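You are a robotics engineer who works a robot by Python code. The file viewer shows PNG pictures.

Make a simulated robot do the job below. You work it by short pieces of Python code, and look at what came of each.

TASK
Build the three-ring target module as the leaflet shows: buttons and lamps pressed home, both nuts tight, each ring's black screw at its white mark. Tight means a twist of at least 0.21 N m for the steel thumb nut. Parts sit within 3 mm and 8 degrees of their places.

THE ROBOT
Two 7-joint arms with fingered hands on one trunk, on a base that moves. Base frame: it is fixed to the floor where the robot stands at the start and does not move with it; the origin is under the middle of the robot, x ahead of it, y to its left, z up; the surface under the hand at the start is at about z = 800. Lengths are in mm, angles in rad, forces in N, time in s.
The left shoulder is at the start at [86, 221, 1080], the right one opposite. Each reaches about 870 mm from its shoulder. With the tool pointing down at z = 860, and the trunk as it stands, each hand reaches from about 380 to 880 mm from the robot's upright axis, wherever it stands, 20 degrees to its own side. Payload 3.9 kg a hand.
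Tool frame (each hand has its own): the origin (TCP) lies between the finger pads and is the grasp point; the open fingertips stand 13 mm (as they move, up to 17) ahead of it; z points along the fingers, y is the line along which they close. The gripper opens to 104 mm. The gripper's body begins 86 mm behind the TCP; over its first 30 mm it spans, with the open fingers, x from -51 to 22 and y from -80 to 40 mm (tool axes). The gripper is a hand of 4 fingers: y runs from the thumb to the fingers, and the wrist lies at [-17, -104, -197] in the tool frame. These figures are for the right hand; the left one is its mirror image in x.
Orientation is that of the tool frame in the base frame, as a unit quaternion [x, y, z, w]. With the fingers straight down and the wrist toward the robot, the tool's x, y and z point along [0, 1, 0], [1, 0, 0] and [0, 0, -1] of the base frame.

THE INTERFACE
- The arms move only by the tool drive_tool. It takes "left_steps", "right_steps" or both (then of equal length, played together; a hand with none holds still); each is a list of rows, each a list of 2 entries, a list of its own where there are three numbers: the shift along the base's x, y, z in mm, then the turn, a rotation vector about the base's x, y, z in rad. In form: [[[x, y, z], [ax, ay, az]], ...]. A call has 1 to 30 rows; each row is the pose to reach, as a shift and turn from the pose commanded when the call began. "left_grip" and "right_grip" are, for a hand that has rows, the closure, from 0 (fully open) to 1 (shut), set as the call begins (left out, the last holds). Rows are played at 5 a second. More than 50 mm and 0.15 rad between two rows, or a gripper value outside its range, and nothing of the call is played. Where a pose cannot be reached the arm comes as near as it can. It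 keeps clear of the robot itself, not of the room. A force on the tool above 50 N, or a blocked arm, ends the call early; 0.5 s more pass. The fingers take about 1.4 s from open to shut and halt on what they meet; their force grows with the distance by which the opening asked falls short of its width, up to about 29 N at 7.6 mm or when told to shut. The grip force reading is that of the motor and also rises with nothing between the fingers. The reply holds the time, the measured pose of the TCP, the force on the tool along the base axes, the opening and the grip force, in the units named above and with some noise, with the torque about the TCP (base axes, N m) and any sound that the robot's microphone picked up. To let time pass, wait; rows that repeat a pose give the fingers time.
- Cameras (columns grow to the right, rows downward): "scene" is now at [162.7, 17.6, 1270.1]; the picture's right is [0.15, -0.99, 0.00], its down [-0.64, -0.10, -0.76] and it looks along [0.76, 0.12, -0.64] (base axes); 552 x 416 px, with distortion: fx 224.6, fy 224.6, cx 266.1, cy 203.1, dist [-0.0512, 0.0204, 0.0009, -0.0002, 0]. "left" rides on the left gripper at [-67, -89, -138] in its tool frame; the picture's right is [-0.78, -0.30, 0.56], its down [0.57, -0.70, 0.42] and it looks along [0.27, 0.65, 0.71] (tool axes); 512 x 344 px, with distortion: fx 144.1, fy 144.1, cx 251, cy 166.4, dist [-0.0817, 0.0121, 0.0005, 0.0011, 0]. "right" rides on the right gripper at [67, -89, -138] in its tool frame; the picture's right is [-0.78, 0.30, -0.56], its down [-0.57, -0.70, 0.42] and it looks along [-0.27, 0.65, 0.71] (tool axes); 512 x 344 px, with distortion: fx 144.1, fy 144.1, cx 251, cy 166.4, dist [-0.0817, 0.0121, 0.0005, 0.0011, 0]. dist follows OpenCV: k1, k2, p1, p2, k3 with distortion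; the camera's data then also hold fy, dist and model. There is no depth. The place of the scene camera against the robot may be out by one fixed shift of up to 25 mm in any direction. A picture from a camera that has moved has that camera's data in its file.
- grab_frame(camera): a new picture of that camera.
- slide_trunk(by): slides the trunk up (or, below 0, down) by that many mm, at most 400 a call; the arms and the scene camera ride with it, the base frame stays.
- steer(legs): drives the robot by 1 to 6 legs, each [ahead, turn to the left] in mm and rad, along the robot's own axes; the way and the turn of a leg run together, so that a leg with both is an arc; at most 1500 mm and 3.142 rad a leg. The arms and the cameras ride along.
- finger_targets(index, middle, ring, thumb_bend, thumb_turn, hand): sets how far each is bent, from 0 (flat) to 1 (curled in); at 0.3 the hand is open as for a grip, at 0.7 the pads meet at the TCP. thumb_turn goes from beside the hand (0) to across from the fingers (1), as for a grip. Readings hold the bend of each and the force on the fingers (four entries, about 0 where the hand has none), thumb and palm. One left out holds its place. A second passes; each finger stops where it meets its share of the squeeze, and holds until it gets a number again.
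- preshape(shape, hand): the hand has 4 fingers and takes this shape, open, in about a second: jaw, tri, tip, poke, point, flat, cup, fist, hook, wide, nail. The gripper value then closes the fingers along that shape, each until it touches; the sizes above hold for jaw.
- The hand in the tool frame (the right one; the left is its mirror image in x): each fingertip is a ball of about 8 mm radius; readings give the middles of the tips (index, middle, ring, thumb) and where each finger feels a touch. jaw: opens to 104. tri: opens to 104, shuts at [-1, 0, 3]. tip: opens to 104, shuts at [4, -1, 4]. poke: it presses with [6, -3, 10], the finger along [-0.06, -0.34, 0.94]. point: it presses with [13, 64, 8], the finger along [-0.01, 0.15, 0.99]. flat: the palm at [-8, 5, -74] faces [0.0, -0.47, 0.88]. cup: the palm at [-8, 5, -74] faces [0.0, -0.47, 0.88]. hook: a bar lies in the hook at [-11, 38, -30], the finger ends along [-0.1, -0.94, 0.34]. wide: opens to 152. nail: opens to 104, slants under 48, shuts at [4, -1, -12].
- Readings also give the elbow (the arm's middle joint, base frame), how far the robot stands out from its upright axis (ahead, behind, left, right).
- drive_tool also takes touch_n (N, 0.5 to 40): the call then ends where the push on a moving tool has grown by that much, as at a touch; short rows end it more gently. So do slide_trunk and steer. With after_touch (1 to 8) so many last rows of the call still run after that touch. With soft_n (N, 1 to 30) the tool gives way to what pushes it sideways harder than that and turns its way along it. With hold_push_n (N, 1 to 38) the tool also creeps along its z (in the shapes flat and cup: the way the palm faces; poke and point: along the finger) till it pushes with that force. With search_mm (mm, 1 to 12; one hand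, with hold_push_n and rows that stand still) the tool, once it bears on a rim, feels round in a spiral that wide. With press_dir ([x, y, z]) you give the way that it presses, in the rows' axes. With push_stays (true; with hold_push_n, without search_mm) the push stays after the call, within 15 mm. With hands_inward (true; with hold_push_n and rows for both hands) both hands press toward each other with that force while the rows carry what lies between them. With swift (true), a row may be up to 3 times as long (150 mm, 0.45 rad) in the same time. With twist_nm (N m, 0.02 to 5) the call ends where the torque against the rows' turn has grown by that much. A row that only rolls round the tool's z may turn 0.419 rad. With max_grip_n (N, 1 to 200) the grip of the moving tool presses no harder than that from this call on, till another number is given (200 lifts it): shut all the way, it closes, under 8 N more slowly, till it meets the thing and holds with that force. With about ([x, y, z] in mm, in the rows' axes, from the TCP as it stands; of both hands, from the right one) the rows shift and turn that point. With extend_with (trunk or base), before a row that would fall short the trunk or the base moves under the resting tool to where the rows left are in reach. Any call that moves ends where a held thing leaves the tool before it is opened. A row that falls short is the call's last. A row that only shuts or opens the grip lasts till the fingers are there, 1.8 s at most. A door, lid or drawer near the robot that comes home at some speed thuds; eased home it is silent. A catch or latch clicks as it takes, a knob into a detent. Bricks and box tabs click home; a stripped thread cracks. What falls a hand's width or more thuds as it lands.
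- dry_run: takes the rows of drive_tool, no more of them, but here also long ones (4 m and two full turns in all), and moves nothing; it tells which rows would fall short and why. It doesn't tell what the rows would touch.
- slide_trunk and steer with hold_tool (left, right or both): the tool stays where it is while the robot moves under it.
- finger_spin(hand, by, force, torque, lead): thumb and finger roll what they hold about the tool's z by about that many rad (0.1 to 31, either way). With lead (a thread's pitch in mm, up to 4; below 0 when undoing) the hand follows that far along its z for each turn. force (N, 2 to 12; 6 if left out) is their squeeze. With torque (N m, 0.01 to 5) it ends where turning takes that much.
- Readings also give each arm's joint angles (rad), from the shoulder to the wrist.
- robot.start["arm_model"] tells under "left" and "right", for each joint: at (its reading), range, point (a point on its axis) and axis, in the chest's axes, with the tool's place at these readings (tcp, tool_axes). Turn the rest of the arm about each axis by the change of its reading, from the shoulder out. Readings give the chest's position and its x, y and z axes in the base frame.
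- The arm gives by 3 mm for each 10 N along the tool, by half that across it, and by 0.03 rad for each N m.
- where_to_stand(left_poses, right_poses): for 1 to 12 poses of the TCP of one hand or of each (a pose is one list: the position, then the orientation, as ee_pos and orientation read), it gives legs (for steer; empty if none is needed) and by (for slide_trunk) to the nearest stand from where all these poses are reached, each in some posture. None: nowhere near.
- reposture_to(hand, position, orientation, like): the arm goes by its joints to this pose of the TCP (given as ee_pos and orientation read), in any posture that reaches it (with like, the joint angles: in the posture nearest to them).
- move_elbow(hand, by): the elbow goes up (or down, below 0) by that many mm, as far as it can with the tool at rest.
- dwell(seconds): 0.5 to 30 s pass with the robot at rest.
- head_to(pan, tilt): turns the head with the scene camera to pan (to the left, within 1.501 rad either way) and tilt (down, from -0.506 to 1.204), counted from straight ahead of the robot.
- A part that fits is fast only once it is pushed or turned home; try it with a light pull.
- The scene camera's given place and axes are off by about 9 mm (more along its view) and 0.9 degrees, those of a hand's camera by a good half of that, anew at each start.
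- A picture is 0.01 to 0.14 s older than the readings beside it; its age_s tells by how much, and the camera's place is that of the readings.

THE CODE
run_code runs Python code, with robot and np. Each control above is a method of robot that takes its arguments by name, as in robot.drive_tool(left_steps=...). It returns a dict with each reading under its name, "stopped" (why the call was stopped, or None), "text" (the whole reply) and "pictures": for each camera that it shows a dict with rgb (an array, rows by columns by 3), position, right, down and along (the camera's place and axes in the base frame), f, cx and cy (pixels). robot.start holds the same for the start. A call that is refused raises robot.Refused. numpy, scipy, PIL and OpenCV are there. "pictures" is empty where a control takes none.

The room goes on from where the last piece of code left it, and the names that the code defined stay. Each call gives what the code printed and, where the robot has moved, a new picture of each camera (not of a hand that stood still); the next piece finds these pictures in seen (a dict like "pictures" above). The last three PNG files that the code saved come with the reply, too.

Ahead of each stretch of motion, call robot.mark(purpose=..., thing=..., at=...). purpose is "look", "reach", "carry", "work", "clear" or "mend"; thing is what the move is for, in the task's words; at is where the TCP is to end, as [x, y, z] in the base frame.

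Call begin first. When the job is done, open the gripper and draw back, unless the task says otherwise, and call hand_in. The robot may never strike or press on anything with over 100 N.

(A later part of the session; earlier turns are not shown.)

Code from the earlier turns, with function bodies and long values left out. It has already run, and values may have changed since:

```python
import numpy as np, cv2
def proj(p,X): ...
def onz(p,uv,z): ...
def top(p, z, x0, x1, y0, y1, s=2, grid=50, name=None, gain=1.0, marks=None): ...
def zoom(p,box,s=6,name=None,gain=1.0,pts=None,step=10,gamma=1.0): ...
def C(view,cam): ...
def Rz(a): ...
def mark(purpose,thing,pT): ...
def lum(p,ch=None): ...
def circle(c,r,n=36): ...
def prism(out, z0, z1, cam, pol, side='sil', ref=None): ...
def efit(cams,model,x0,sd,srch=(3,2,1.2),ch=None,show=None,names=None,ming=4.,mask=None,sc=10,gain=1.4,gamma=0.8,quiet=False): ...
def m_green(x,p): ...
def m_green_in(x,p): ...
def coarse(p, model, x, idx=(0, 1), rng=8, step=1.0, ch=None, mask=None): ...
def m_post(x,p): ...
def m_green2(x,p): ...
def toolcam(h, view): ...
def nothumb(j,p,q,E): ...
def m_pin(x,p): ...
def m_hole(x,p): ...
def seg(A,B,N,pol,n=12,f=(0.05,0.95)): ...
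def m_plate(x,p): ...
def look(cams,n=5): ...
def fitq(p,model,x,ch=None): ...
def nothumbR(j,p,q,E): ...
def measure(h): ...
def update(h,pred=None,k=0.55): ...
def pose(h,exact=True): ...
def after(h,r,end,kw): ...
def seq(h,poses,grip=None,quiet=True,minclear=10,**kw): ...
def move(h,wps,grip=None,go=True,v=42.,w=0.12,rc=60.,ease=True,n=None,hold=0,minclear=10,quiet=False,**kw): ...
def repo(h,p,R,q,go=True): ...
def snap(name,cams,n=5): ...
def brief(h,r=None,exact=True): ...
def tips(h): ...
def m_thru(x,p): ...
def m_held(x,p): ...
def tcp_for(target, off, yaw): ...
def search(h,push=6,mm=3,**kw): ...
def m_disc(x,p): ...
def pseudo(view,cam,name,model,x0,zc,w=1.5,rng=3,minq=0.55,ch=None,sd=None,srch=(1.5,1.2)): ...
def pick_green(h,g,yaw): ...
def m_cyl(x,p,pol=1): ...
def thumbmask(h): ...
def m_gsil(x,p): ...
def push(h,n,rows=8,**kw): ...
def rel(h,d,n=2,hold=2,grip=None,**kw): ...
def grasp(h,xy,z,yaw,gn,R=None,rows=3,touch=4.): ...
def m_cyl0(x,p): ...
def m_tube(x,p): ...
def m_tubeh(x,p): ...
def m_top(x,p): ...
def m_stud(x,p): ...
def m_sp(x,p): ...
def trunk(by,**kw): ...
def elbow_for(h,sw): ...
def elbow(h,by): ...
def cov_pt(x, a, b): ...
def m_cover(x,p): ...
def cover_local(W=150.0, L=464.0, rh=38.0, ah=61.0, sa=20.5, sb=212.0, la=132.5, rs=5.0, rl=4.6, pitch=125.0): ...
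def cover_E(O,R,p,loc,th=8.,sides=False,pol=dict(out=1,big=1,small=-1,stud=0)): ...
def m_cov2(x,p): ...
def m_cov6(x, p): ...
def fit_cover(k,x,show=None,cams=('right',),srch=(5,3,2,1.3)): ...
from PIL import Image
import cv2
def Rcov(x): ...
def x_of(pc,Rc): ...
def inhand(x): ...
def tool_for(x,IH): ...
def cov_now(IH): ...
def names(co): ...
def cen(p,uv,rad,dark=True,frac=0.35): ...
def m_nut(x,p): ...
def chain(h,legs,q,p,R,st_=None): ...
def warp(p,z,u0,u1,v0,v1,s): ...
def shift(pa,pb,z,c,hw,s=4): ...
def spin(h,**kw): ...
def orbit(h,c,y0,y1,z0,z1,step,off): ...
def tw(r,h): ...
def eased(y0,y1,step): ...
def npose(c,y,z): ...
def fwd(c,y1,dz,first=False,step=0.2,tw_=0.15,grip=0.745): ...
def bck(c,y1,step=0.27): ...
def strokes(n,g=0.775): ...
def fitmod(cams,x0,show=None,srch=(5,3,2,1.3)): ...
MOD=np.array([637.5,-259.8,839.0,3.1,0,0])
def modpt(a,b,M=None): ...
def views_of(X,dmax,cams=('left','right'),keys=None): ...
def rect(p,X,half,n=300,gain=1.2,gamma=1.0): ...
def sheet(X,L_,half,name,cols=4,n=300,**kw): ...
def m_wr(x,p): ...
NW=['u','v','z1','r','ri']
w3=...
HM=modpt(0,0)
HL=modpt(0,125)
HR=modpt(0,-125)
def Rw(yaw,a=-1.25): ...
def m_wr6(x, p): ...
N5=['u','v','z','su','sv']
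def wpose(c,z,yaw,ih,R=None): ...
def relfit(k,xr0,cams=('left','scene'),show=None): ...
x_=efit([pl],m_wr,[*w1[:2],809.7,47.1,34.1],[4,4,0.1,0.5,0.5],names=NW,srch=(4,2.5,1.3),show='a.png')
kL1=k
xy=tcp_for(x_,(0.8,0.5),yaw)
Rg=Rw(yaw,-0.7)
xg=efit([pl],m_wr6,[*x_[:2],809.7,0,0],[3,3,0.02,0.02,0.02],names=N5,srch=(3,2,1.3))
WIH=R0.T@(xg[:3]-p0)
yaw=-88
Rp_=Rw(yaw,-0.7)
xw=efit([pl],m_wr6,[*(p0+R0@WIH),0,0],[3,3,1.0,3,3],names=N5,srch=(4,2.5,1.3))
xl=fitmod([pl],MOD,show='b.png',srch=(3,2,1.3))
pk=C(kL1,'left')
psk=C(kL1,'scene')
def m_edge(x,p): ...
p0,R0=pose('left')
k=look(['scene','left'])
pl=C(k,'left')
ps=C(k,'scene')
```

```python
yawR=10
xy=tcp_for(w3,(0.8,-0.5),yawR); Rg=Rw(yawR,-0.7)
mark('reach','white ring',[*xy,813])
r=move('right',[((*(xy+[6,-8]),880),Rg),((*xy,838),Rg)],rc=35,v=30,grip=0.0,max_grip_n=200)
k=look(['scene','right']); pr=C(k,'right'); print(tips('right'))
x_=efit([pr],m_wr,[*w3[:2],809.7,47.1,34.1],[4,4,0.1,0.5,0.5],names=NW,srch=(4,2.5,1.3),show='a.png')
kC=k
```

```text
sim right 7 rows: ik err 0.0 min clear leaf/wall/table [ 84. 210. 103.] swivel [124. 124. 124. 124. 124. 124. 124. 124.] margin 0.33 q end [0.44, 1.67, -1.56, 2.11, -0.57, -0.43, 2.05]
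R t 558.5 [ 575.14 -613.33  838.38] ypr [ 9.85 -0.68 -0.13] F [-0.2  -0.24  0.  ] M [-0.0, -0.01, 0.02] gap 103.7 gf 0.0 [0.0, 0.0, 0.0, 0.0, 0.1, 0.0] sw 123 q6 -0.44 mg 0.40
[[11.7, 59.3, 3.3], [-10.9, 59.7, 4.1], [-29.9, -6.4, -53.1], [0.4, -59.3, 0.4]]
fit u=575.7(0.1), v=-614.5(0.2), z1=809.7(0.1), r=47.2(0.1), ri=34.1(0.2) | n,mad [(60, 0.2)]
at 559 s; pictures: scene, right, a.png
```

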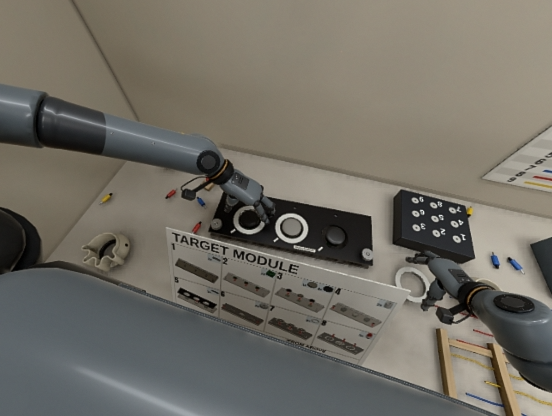

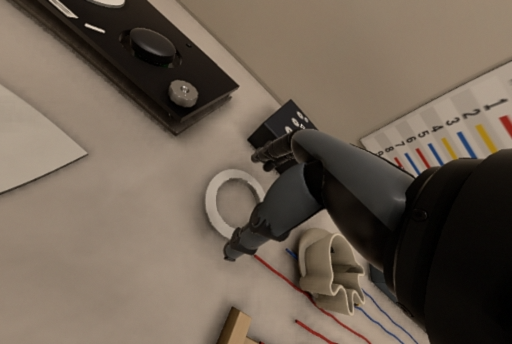

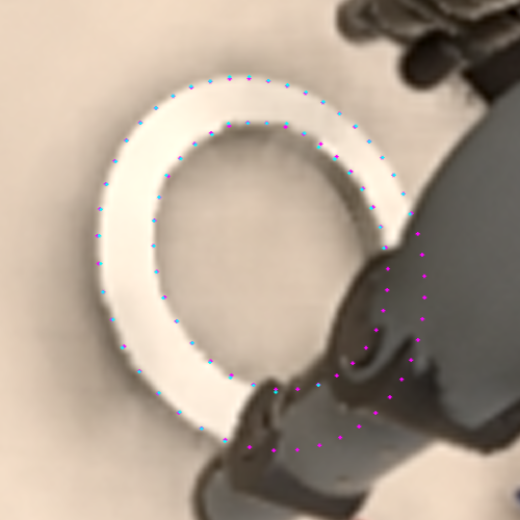

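```python
xy=tcp_for(x_,(1.0,-0.5),yawR)
r=move('right',[((*xy,820),Rg)],v=14,quiet=True)
r=grasp('right',xy,813.0,yawR,10,R=Rg,touch=3.)
k=look(['right']); pr=C(k,'right')
xg=efit([pr],m_wr6,[*x_[:2],809.7,0,0],[3,3,0.02,0.02,0.02],names=N5,srch=(3,2,1.3))
p0,R0=pose('right'); WIH=R0.T@(xg[:3]-p0); print('ring in hand',WIH)
yawR=58; Rp_=Rw(yawR,-0.7)
mark('carry','white ring',wpose(HR,848.6,yawR,WIH,Rp_)[0])
r=move('right',[(p0+[0,0,35],R0),(p0+[15,20,72],Rw(16,-0.7)),(np.array([645,-470,890.]),Rw(42,-0.7)),wpose(HR,884,yawR,WIH,Rp_),wpose(HR,857,yawR,WIH,Rp_)],v=30,rc=30)
k=look(['scene','left','right']); pl=C(k,'left'); ps=C(k,'scene'); pr=C(k,'right')
p0,R0=pose('right'); print(p0+R0@WIH)
xw=efit([pr],m_wr6,[*(p0+R0@WIH),0,0],[3,3,1.0,3,3],names=N5,srch=(4,2.5,1.3))
xr=efit([pr,pl],m_wr6,xw,[3,3,2,3,3],names=N5,srch=(3,2,1.3),show='a.png')
xl=fitmod([pr],MOD,show='b.png',srch=(3,2,1.3)); print(HR,modpt(0,-125,xl))
```

```text
R t 559.5 [ 575.36 -614.54  819.5 ] ypr [10.16 -0.68 -0.05] F [-0.32  0.02  0.4 ] M [0.01, -0.01, 0.02] gap 103.7 gf 0.0 [0.1, 0.0, 0.0, 0.0, 0.0, 0.0] sw 123 q6 -0.42 mg 0.47
R t 560.6 [ 574.51 -614.11  812.93] ypr [10.13 -0.66 -0.09] F [0.37 0.39 1.  ] M [-0.01, -0.02, 0.0] gap 103.7 gf 0.2 [0.0, 0.0, 0.0, 0.0, 0.0, 0.0] sw 123 q6 -0.43 mg 0.49
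R t 562.1 [ 574.51 -614.01  812.82] ypr [10.19 -0.65 -0.12] F [-0.43 -0.26  0.4 ] M [0.0, 0.03, 0.04] gap 87.2 gf 9.9 [5.1, 4.9, 0.1, 0.0, 10.0, 0.0] sw 123 q6 -0.43 mg 0.49
   > right_touch: [[10.9, 47.1, 2.2], [-9.7, 47.2, 3.0], -, [-1.0, -46.0, 0.6]]
tips [[12.2, 51.9, 3.9], [-10.9, 52.8, 3.0], [-29.9, -7.2, -58.8], [0.4, -51.1, 3.4]]
fit u=576.1(0.2), v=-615.0(0.1), z=809.7(0.0), su=0.0(0.0), sv=0.0(0.0) | n,mad [(54, 0.34)]
ring in hand [-1.28  1.36  3.13]
sim right 13 rows: ik err 0.0 min clear leaf/wall/table [ 45. 215.  92.] swivel [123. 121. 114. 109. 107. 106. 105. 105.] margin 0.26 q end [1.09, 1.16, -1.89, 2.08, 0.27, -0.32, 0.96]
R t 565.1 [ 642.51 -385.22  860.35] ypr [57.69 -0.81  0.25] F [ 0.54  0.   -1.  ] M [-0.01, 0.0, 0.0] gap 87.4 gf 9.8 [5.2, 4.7, 0.0, 0.0, 9.6, 0.0] sw 105 q6 -0.30 mg 0.47
   > right_touch: [[10.7, 45.2, 2.3], [-10.7, 45.4, 3.3], -, [1.1, -46.5, 0.5]]
[ 644.33 -384.72  857.23]
fit u=642.7(0.5), v=-385.7(0.5), z=859.0(1.1), su=-0.4(0.6), sv=0.5(0.7) | n,mad [(52, 0.21)]
fit u=643.5(0.1), v=-385.1(0.1), z=857.9(0.2), su=0.6(0.3), sv=0.5(0.3) | n,mad [(52, 0.21), (70, 0.33)]
fit u=635.7(0.4), v=-262.6(0.3), z=836.8(0.3), yaw=3.9(0.1), pitch=1.8(0.2), roll=0.6(0.1) | n,mad [(77, 0.3)]
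[ 644.26 -384.62] [ 644.09 -387.32]
at 565 s; pictures: scene, right, a.png, b.png
```

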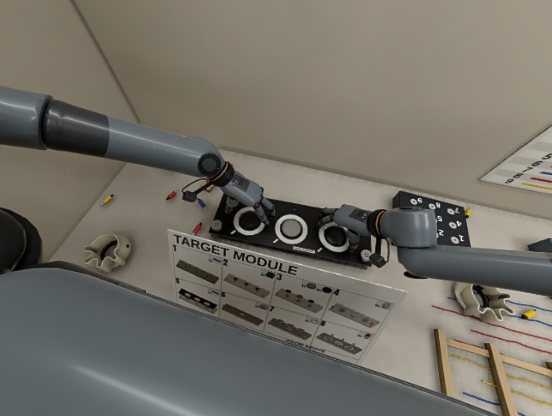

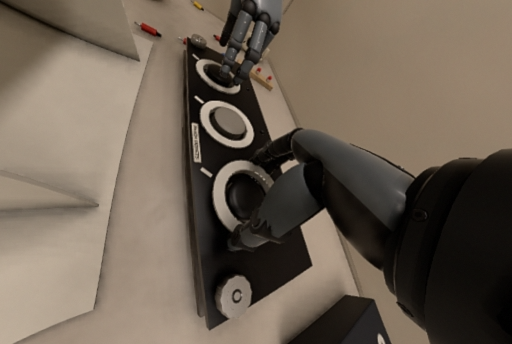

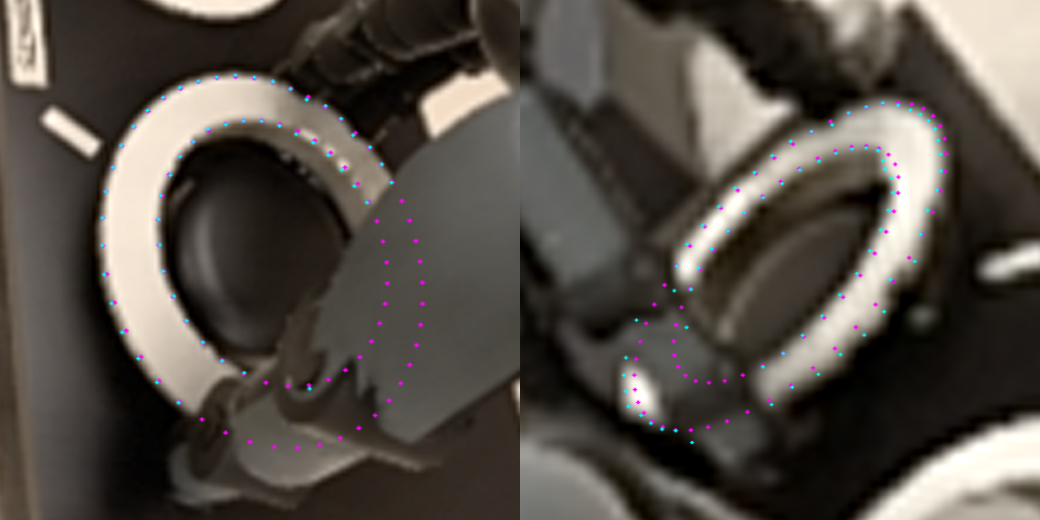

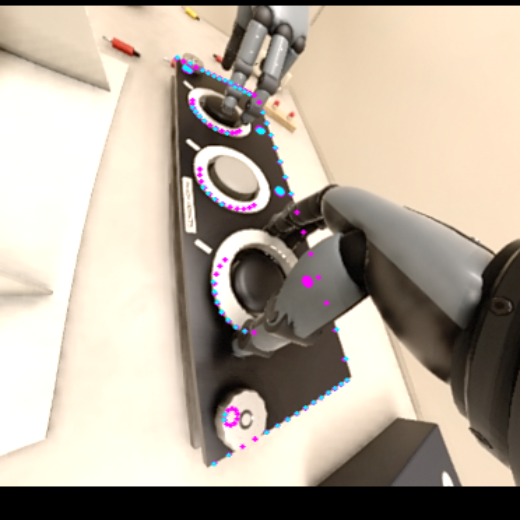

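```python
def ringat(cs,c): return efit(cs,m_wr6,[*c,842.4,0,0],[3,3,0.02,0.02,0.02],names=N5,srch=(3,2,1.3))[:2]
def nutat(cs,c): return efit(cs,m_nut,[*c,853.2,14.8,4.8],[3,3,0.02,0.5,1],names=['u','v','z1','r','ri'],srch=(4,3,2,1.3))[:2]
for nm,c_ in (('right',pr),('left',pl),('scene',ps)):
    print(nm)
    a_=ringat([c_],HM); b_=ringat([c_],HL+[1,-0.5]); print('  extrapolated',2*a_-b_)
    if nm=='right':
        n_=nutat([c_],modpt(-39.8,-212)); print('  nut offset',n_-modpt(-39.8,-212),'mid offset',a_-HM)
    x__=efit([c_],m_wr6,[*xr[:2],857.5,0.3,0.3],[3,3,0.02,0.02,0.02],names=N5,srch=(3,2,1.3))
```

```text
right
fit u=637.8(0.1), v=-260.3(0.1), z=842.4(0.0), su=0.0(0.0), sv=0.0(0.0) | n,mad [(84, 0.15)]
fit u=630.6(0.2), v=-136.6(0.3), z=842.4(0.0), su=0.0(0.0), sv=0.0(0.0) | n,mad [(73, 0.19)]
  extrapolated [ 645.01 -383.93]
fit u=611.4(0.1), v=-474.8(0.1), z1=853.2(0.0), r=15.3(0.1), ri=5.1(0.1) | n,mad [(32, 0.08)]
  nut offset [ 2.22 -1.16] mid offset [ 0.32 -0.48]
fit u=643.4(0.1), v=-385.0(0.1), z=857.5(0.0), su=0.3(0.0), sv=0.3(0.0) | n,mad [(52, 0.24)]
left
fit u=639.2(0.2), v=-259.6(0.2), z=842.4(0.0), su=0.0(0.0), sv=-0.0(0.0) | n,mad [(58, 0.2)]
fit u=632.0(0.1), v=-134.3(0.1), z=842.4(0.0), su=0.0(0.0), sv=-0.0(0.0) | n,mad [(66, 0.2)]
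  extrapolated [ 646.48 -384.88]
fit u=645.1(0.2), v=-386.2(0.3), z=857.5(0.0), su=0.3(0.0), sv=0.3(0.0) | n,mad [(65, 0.14)]
scene
fit u=637.8(0.2), v=-259.7(0.2), z=842.4(0.0), su=0.0(0.0), sv=0.0(0.0) | n,mad [(84, 0.13)]
fit u=630.9(0.2), v=-135.1(0.2), z=842.4(0.0), su=0.0(0.0), sv=0.0(0.0) | n,mad [(73, 0.15)]
  extrapolated [ 644.71 -384.25]
fit u=642.6(0.3), v=-384.6(0.3), z=857.5(0.0), su=0.3(0.0), sv=0.3(0.0) | n,mad [(60, 0.26)]
at 565 s; pictures: none, as the robot has not moved
```

```python
p0,R0=pose('right')
r=seq('right',[(p0+[1.7*min(1,z/4.5),0.2*min(1,z/4.5),-z],R0) for z in (2.3,4.5,6,7.2,8.4,9.6,10.8)],touch_n=2.0)
p0,R0=pose('right')
mark('clear','white ring',p0+[0,0,30])
r=seq('right',[(p0+[0,0,z],R0) for z in (0.4,1.0,2,8,19,30)],grip=0.0,max_grip_n=200)
k=look(['scene','left','right']); pl=C(k,'left'); ps=C(k,'scene'); pr=C(k,'right')
xr2=efit([pr,ps,pl],m_wr6,[*HR,842,0,0],[3,3,3,3,3],names=N5,srch=(4,3,2,1.3),show='a.png')
for c_ in (HM,HL+[1,0]): efit([pr,ps,pl],m_wr6,[*c_,842,0,0],[3,3,3,3,3],names=N5,srch=(3,2,1.3))
```

```text
R t 566.9 [ 644.28 -385.28  852.97] ypr [57.43 -0.87  0.45] F [0.89 0.61 0.2 ] M [-0.03, -0.02, 0.03] gap 85.7 gf 9.6 [3.4, 3.6, 0.1, 0.1, 7.0, 0.1] sw 105 q6 -0.29 mg 0.49
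   > right_touch: [[11.3, 47.3, 2.7], [-11.6, 48.7, 3.4], -, [0.8, -44.4, 3.5]]
   > stopped in row 6 (right hand): the force on the tool changed by as much as was asked; the commanded pose now lies on the row's line, as far along as the tool got
R t 570.0 [ 644.32 -385.75  882.64] ypr [57.7  -0.85  0.46] F [ 0.24  0.87 -0.1 ] M [0.0, 0.03, -0.01] gap 100.4 gf 0.0 [0.0, 0.0, 0.0, 0.0, 0.1, 0.0] sw 108 q6 -0.29 mg 0.41
fit u=643.8(0.1), v=-384.5(0.1), z=842.6(0.2), su=0.6(0.3), sv=-0.1(0.3) | n,mad [(63, 0.17), (84, 0.1), (82, 0.48)]
fit u=638.3(0.1), v=-260.1(0.1), z=842.2(0.1), su=0.4(0.2), sv=0.4(0.2) | n,mad [(84, 0.11), (84, 0.13), (59, 0.37)]
fit u=632.1(0.1), v=-135.1(0.1), z=841.9(0.1), su=0.7(0.3), sv=0.1(0.2) | n,mad [(75, 0.18), (75, 0.23), (65, 0.27)]
at 570 s; pictures: scene, right, a.png
```

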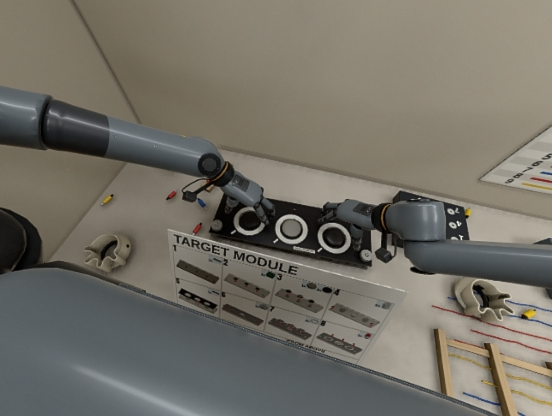

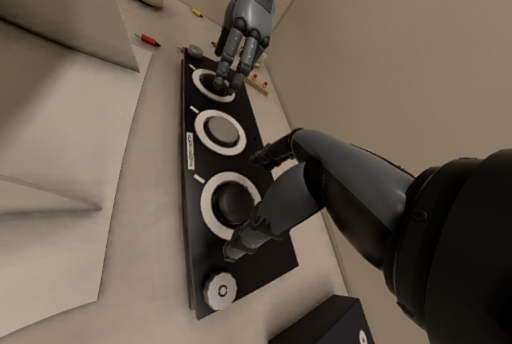

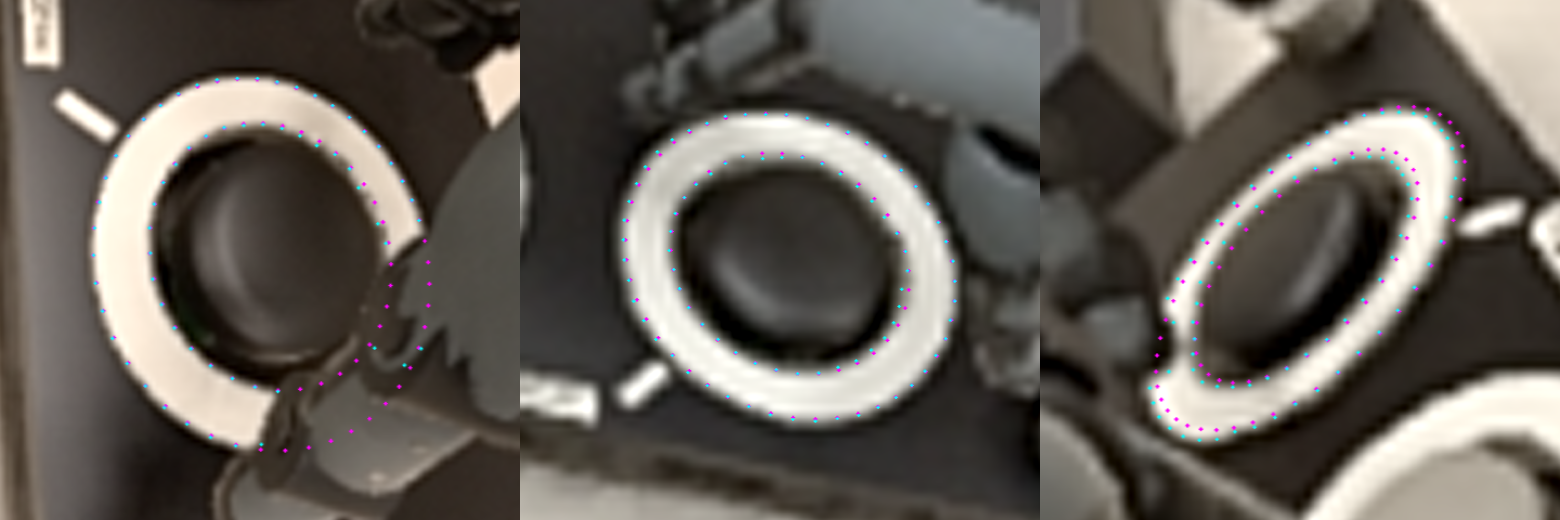

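```python
LP=[(747,50),(789,38),(833,26)]
for i,xy in enumerate(LP):
    L_=sorted(views_of((*xy,825),330),key=lambda x:x[2]); print(i,L_)
    sheet((*xy,823),L_[:12],22,'lamp%d.png'%i,cols=6,n=220,gain=1.4,gamma=0.85)
```

```text
0 [('8', 'left', 239, 31), ('9', 'left', 239, 31), ('7', 'left', 257, 36), ('59', 'left', 270, 38), ('27', 'left', 299, 25), ('26', 'left', 309, 29), ('6', 'left', 317, 28), ('52', 'right', 330, 31)]
1 [('8', 'left', 276, 27), ('9', 'left', 276, 27), ('59', 'left', 281, 36), ('7', 'left', 292, 31)]
2 [('74', 'left', 175, 57), ('59', 'left', 299, 33), ('8', 'left', 317, 23), ('9', 'left', 317, 23)]
at 570 s; pictures: lamp0.png, lamp1.png, lamp2.png
```

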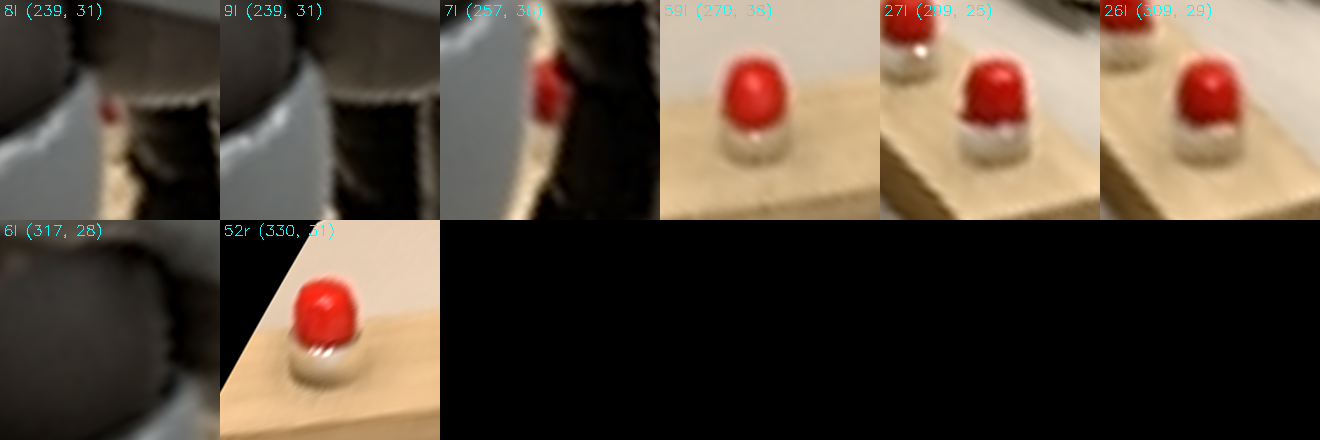

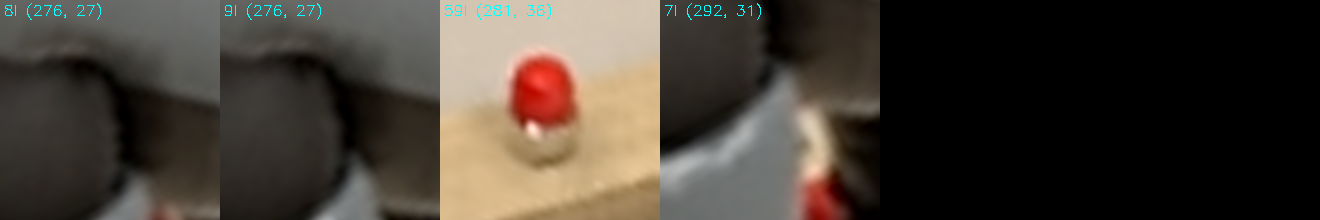

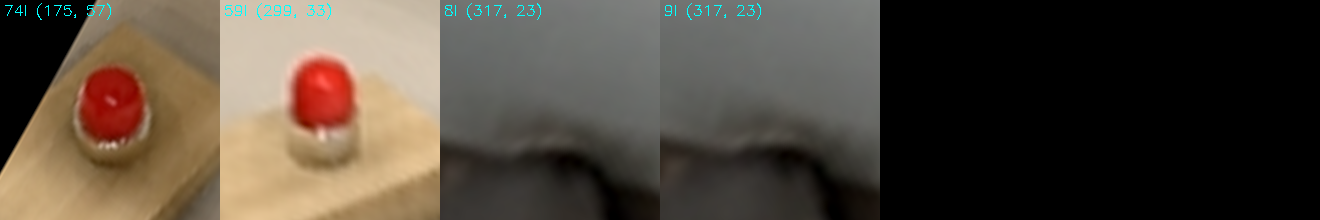

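```python
CR={'A':(440,230),'B':(810,220),'C':(590,-770)}
for nm,xy in CR.items():
    L_=sorted(views_of((*xy,830),400),key=lambda x:x[2]); print(nm,L_)
    # keep views from distinct places
    S_=[]
    for x in L_:
        pp=C(x[0],x[1])['position']
        if all(np.linalg.norm(pp-C(y[0],y[1])['position'])>25 for y in S_): S_.append(x)
    sheet((*xy,828),S_[:8],85,'cr%s.png'%nm,cols=4,n=360,gain=1.5,gamma=0.85)
```

```text
A [('42', 'left', 315, 69), ('43', 'left', 315, 69), ('47', 'left', 315, 69), ('48', 'left', 315, 69), ('49', 'left', 315, 69), ('50', 'left', 315, 69), ('51', 'left', 315, 69), ('52', 'left', 315, 69), ('53', 'left', 315, 69)]
B [('62', 'left', 153, 52), ('61', 'left', 205, 63), ('8', 'left', 275, 26), ('9', 'left', 276, 26), ('7', 'left', 290, 30), ('27', 'left', 292, 24), ('26', 'left', 304, 28), ('13', 'left', 343, 40), ('33', 'left', 359, 41), ('35', 'left', 359, 41), ('6', 'left', 366, 23), ('42', 'left', 400, 48), ('43', 'left', 400, 48), ('47', 'left', 400, 48), ('48', 'left', 400, 48), ('49', 'left', 400, 48), ('50', 'left', 400, 48), ('51', 'left', 400, 48), ('52', 'left', 400, 48), ('53', 'left', 400, 48)]
C [('61', 'right', 248, 57), ('63', 'right', 248, 57), ('68', 'right', 248, 57), ('45', 'right', 255, 30), ('79', 'right', 260, 26), ('46', 'right', 264, 33), ('78', 'right', 273, 31), ('47', 'right', 276, 58), ('48', 'right', 276, 58), ('44', 'right', 281, 38), ('54', 'right', 310, 64), ('56', 'right', 310, 64), ('43', 'right', 332, 48), ('49', 'right', 391, 37)]
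at 570 s; pictures: crA.png, crB.png, crC.png
```

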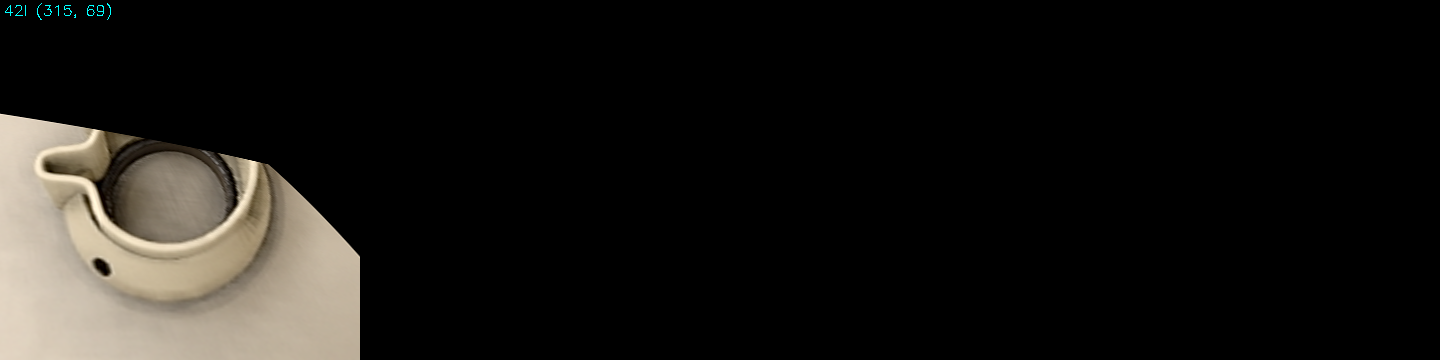

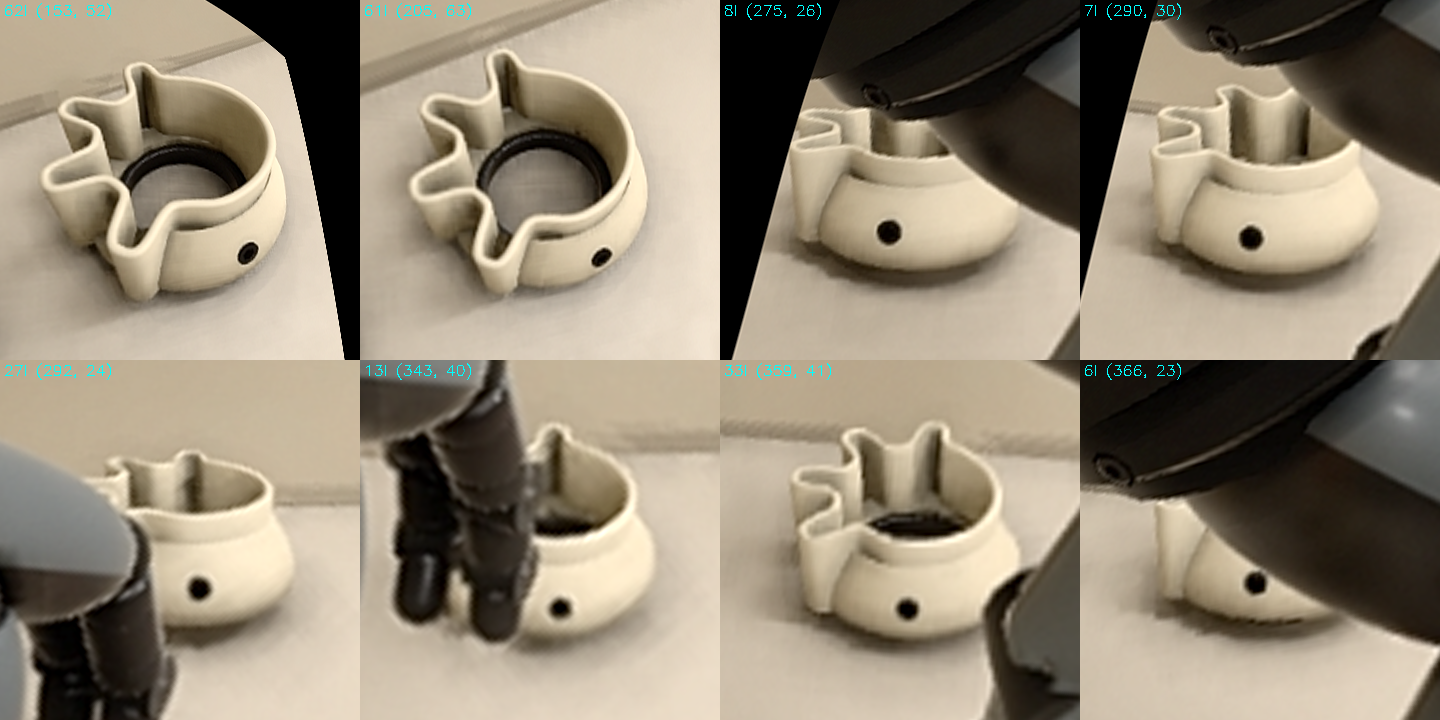

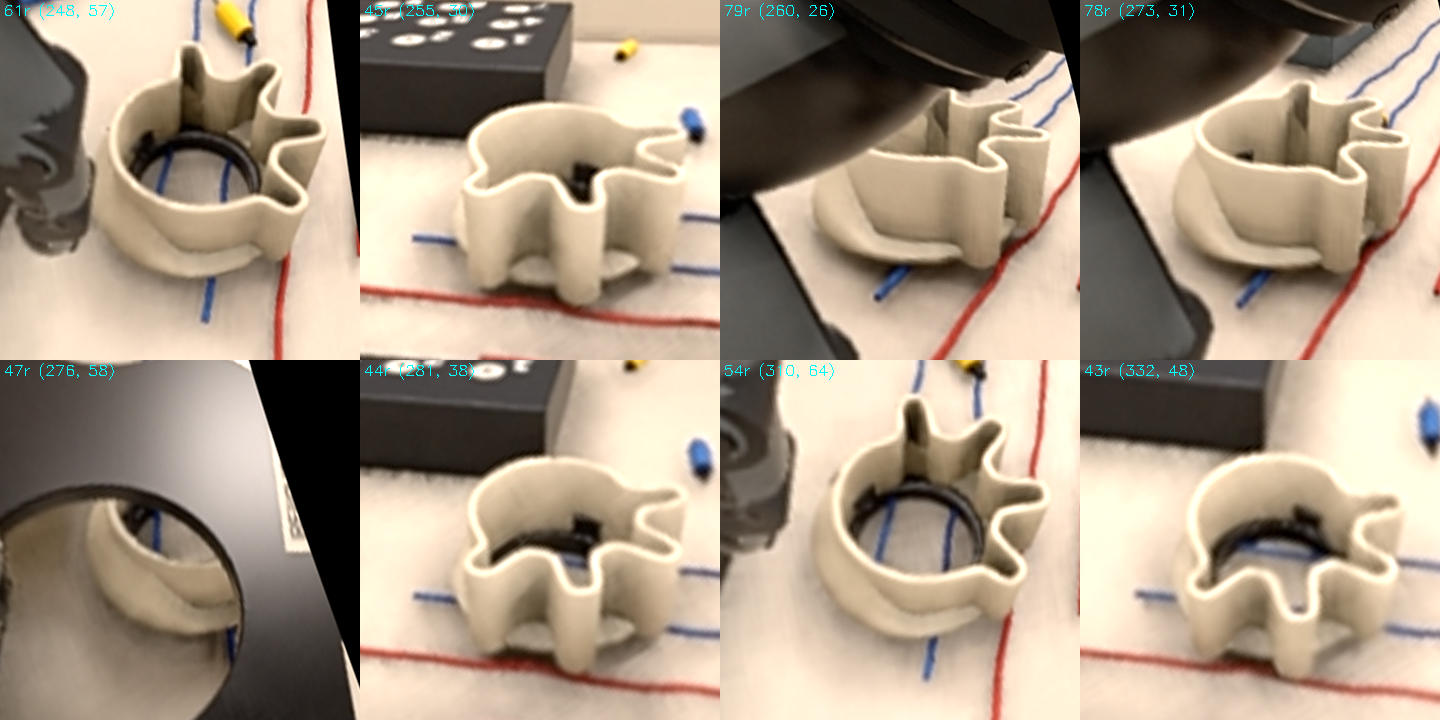

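```python
def unrect(p,X,half,n,px):
    d=np.array(X,float)-p['position']; d/=np.linalg.norm(d); e1=np.cross(d,[0,0,1.]); e1/=np.linalg.norm(e1); e2=np.cross(d,e1)
    a=-half+2*half*px[0]/(n-1); b=-half+2*half*px[1]/(n-1); return proj(p,np.array(X)+a*e1+b*e2)
def tri2(obs):
    A=np.zeros((3,3));b=np.zeros(3)
    for p,uv in obs:
        d=onz(p,np.array(uv,float),700.)-p['position']; d/=np.linalg.norm(d); M=np.eye(3)-np.outer(d,d); A+=M; b+=M@p['position']
    X=np.linalg.solve(A,b); return X,[np.round(proj(p,X)-uv,1) for p,uv in obs]
XB=(810,220,828.)
obs=[]
for key,px in (('62',(248,253)),('61',(241,257)),('8',(169,232)),('7',(170,238)),('27',(199,228)),('13',(200,247)),('33',(187,249))):
    p_=C(key,'left'); uv=cen(p_,unrect(p_,XB,85,360,px),6 if key in('62','61') else 4); obs.append((p_,uv))
SCB,e=tri2(obs); print('screw B',SCB,e)
# rim height by agreement of views
tl=[]
for z in (850,854,858):
    A=warp(C('62','left'),z,735,885,145,305,3).mean(2); B=warp(C('61','left'),z,735,885,145,305,3).mean(2); D=warp(C('33','left'),z,735,885,145,305,3).mean(2)
    tl.append(np.clip(np.dstack([A,B,D])*1.5,0,255).astype(np.uint8))
Image.fromarray(np.hstack(tl)).save('a.png')
top(C('61','left'),854,735,885,145,305,s=6,grid=10,name='b.png',gain=1.5)
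```

```text
screw B [765.5  212.8  826.05] [array([ 1.3, -1.7]), array([ 0.3, -1.2]), array([-0.2,  0.2]), array([0.2, 0.6]), array([ 0.3, -0.4]), array([0.1, 0.1]), array([0.6, 0.9])]
at 570 s; pictures: a.png, b.png
```

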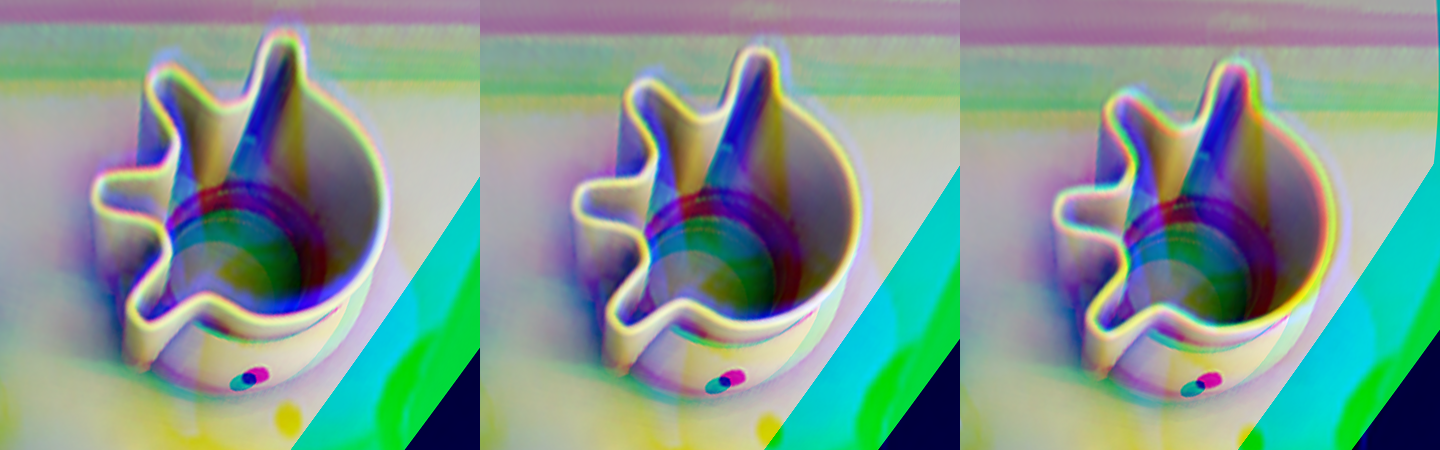

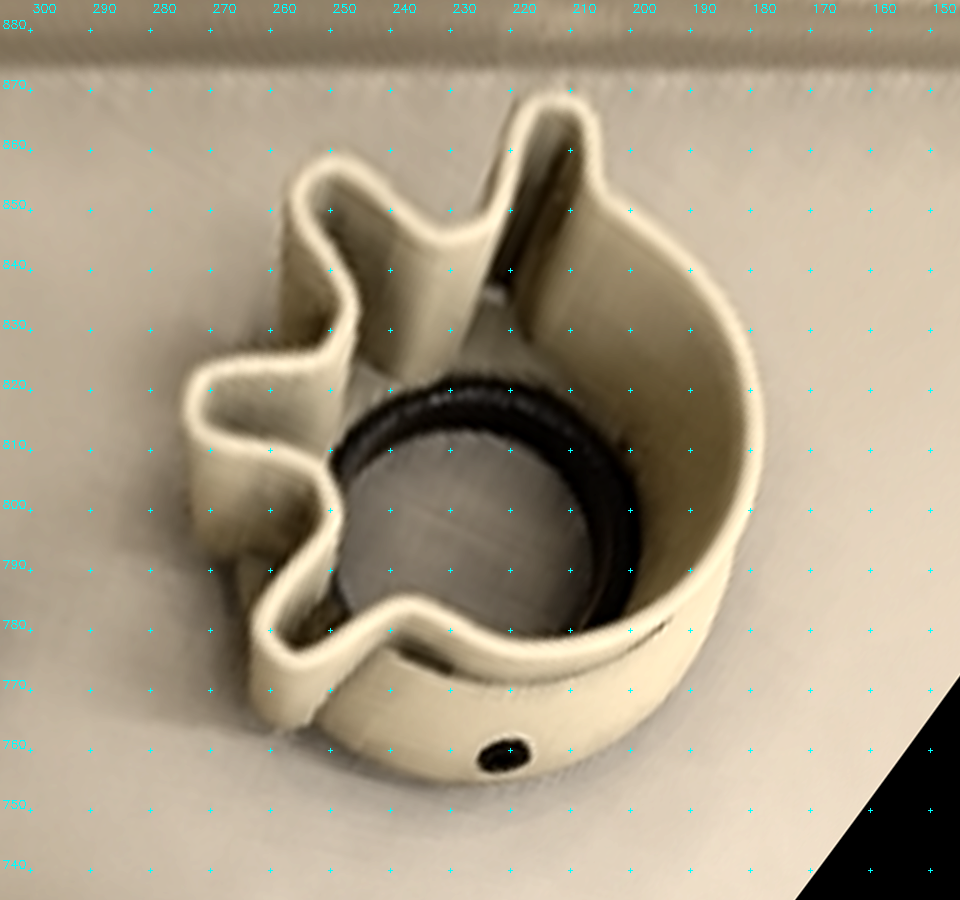

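```python
from scipy.interpolate import splprep,splev
from scipy.ndimage import map_coordinates,gaussian_filter
from scipy.optimize import minimize
px=[(555,100),(585,112),(594,160),(603,200),(660,235),(715,290),(748,360),(758,430),(745,500),(715,560),(660,612),(600,640),(535,650),(480,635),(440,610),(405,602),(365,622),(325,650),(292,660),(265,640),(265,610),(300,570),(330,535),(332,495),(305,462),(255,446),(210,435),(192,405),(207,370),(260,358),(320,355),(347,330),(347,290),(322,245),(298,205),(308,172),(340,160),(375,180),(410,220),(445,238),(485,225),(505,180),(520,120)]
P_=np.array([(885-y/6,305-x/6) for x,y in px]); P_=np.vstack([P_,P_[:1]])
tck,_=splprep(P_.T,s=0.5,per=1); tt=np.linspace(0,1,130,endpoint=False); RIM=np.array(splev(tt,tck)).T; Tn=np.array(splev(tt,tck,der=1)).T; Tn/=np.linalg.norm(Tn,axis=1)[:,None]; NR=np.column_stack([-Tn[:,1],Tn[:,0]])
def samp(p,X,sg=0.5):
    im=gaussian_filter(np.asarray(p['rgb'],float).mean(2),sg) if sg else np.asarray(p['rgb'],float).mean(2); uv=proj(p,X); return map_coordinates(im,[uv[:,1],uv[:,0]],order=3,mode='nearest')
p61=C('61','left')
# refine on the ridge
ds=np.arange(-1.5,1.51,0.25); Pr=np.array([samp(p61,np.column_stack([RIM+d*NR,np.full(len(RIM),854.)])) for d in ds]); dd=ds[Pr.argmax(0)]
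from scipy.ndimage import gaussian_filter1d
RIM=RIM+gaussian_filter1d(dd,1.5,mode='wrap')[:,None]*NR
ang=np.degrees(np.arctan2(RIM[:,1]-216.5,RIM[:,0]-814.5))%360; sm=(ang>170)&(ang<335)
from scipy.optimize import least_squares
cc=least_squares(lambda x:np.hypot(RIM[sm,0]-x[0],RIM[sm,1]-x[1])-x[2],[814,216,37]); print('smooth arc',cc.x,np.abs(cc.fun).max())
tl=[]
for z in (804,808,812,816):
    A=warp(C('62','left'),z,765,865,165,265,3.5).mean(2); B=warp(p61,z,765,865,165,265,3.5).mean(2); D=warp(C('48','left'),z,765,865,165,265,3.5).mean(2)
    t=np.ascontiguousarray(np.clip(np.dstack([A,B,B])*2.5,0,255).astype(np.uint8))
    for r_ in (29,33): cv2.circle(t,(int((265-cc.x[1])*3.5),int((865-cc.x[0])*3.5)),int(r_*3.5),(255,255,0),1)
    tl.append(t)
Image.fromarray(np.hstack(tl)).save('a.png')
a=proj(C('62','left'),np.array([814,216,825.])); zoom(C('62','left'),(290,45,480,220),s=6,name='b.png',gain=1.7,gamma=0.7,step=20)
```

```text
smooth arc [813.92 216.15  37.77] 0.7809888094688375
at 570 s; pictures: a.png, b.png
```

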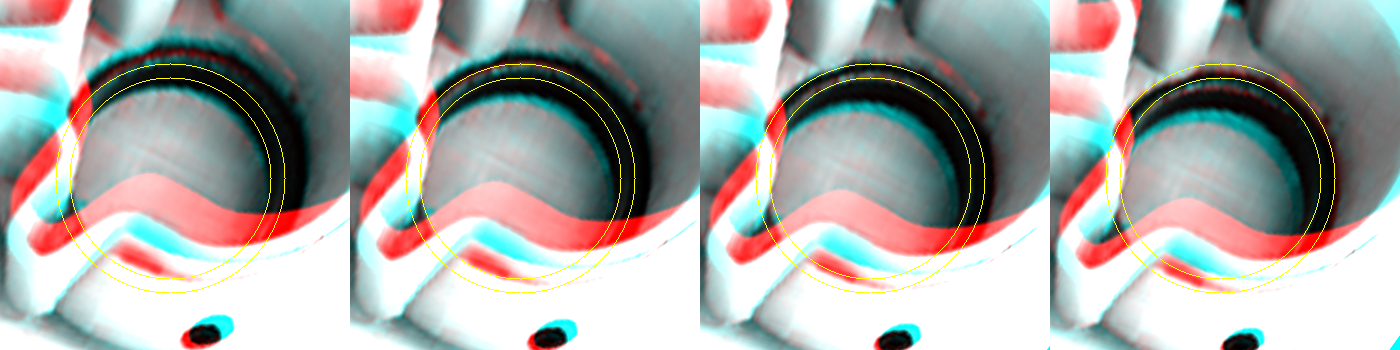

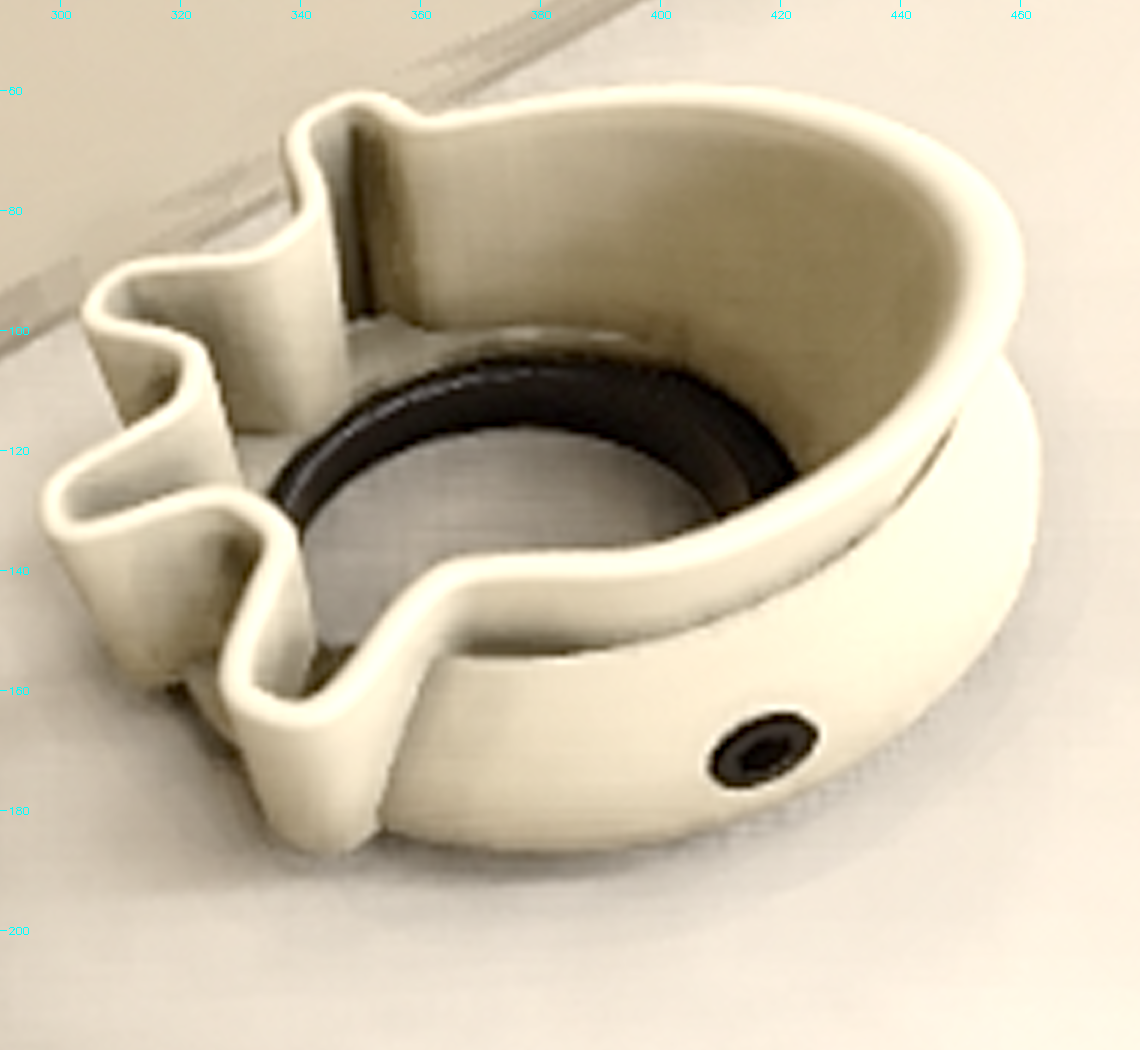

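```python
cB=cc.x[:2]; phB=np.degrees(np.arctan2(SCB[1]-cB[1],SCB[0]-cB[0])); print('B centre',cB,'screw dir',phB%360,'r',np.hypot(*(SCB[:2]-cB)))
R2=lambda d:Rz(np.radians(d))[:2,:2]
RIML=(RIM-cB)@R2(phB); NRL=NR@R2(phB)     # rim in the ring's frame: +x toward the screw
def rimpts(x,off=0.):
    P=(RIML+off*NRL)@R2(x[3]).T; z=x[2]+(np.tan(np.radians(x[4]))*P[:,0]+np.tan(np.radians(x[5]))*P[:,1] if len(x)>4 else 0*P[:,0])
    return np.column_stack([P+x[:2],z])
def rimscore(ims,cs,x,w=2.6):
    s=0
    for im,p in zip(ims,cs):
        vals=[]
        for off in (0,w,-w):
            uv=proj(p,rimpts(x,off)); vals.append(map_coordinates(im,[uv[:,1],uv[:,0]],order=1,mode='constant',cval=0))
        s+=np.mean(np.clip(vals[0]-(vals[1]+vals[2])/2,-15,25))
    return s
def fitrim(cs,x0,free=(0,1,3),scan=None,show=None,span=8):
    ims=[gaussian_filter(np.asarray(p['rgb'],float).mean(2),0.4) for p in cs]; x0=np.array(x0,float)
    if scan is not None:
        best=max(((rimscore(ims,cs,x0+np.r_[du,dv,0,a,[0]*(len(x0)-4)],3.2),du,dv,a) for a in scan for du in np.arange(-span,span+1,2) for dv in np.arange(-span,span+1,2)))
        x0=x0+np.r_[best[1],best[2],0,best[3],[0]*(len(x0)-4)]
    def f(y):
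        x=x0.copy(); x[list(free)]+=y; return -rimscore(ims,cs,x)
    n=len(free); o=minimize(f,np.zeros(n),method='Nelder-Mead',options=dict(initial_simplex=np.vstack([np.zeros(n),np.eye(n)*1.2]),xatol=0.03,fatol=0.002)); x=x0.copy(); x[list(free)]+=o.x
    print('rim',np.round(x,1),'score %.1f'%(-o.fun/len(cs)))
    if show:
        tl=[]
        for p in cs:
            X=np.array([x[0],x[1],x[2]-22]); n_=520; half=85; t=np.ascontiguousarray(rect(p,X,half,n_,gain=1.4,gamma=0.85))
            d=X-p['position']; D=np.linalg.norm(d); d/=D; e1=np.cross(d,[0,0,1.]); e1/=np.linalg.norm(e1); e2=np.cross(d,e1)
            sc=np.array([*(x[:2]+48.5*R2(x[3])[:,0]),x[2]-28])
            for j,Q in enumerate(np.vstack([rimpts(x)[::2],sc])):
                r_=Q-p['position']; r_=r_*D/(r_@d)-D*d; cv2.circle(t,(int(round((r_@e1+half)/(2*half)*(n_-1))),int(round((r_@e2+half)/(2*half)*(n_-1)))),1 if j<65 else 4,(255,0,255) if j<65 else (0,255,0),-1)
            tl.append(t)
        Image.fromarray(np.hstack(tl)).save(show)
    return x
xC=fitrim([C('54','right'),C('68','right'),C('43','right')],[585,-770,855,340],free=(0,1,2,3),scan=np.arange(-40,41,4),show='a.png',span=12)
xA=fitrim([C('48','left'),C('53','scene'),C('0','scene')],[435,230,854,325],free=(0,1,3),scan=np.arange(-40,41,4),show='b.png',span=14)
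xB=fitrim([C('61','left'),C('62','left')],[*cB,854,phB%360],free=(0,1,2,3))
```

```text
B centre [813.92 216.15] screw dir 183.95457479885056 r 48.539700044955374
rim [ 582.5 -778.3  854.3  337.7] score 23.4
rim [438.7 223.6 854.  301.6] score 13.7
rim [814.5 216.3 853.4 184. ] score 25.0
at 570 s; pictures: a.png, b.png
```

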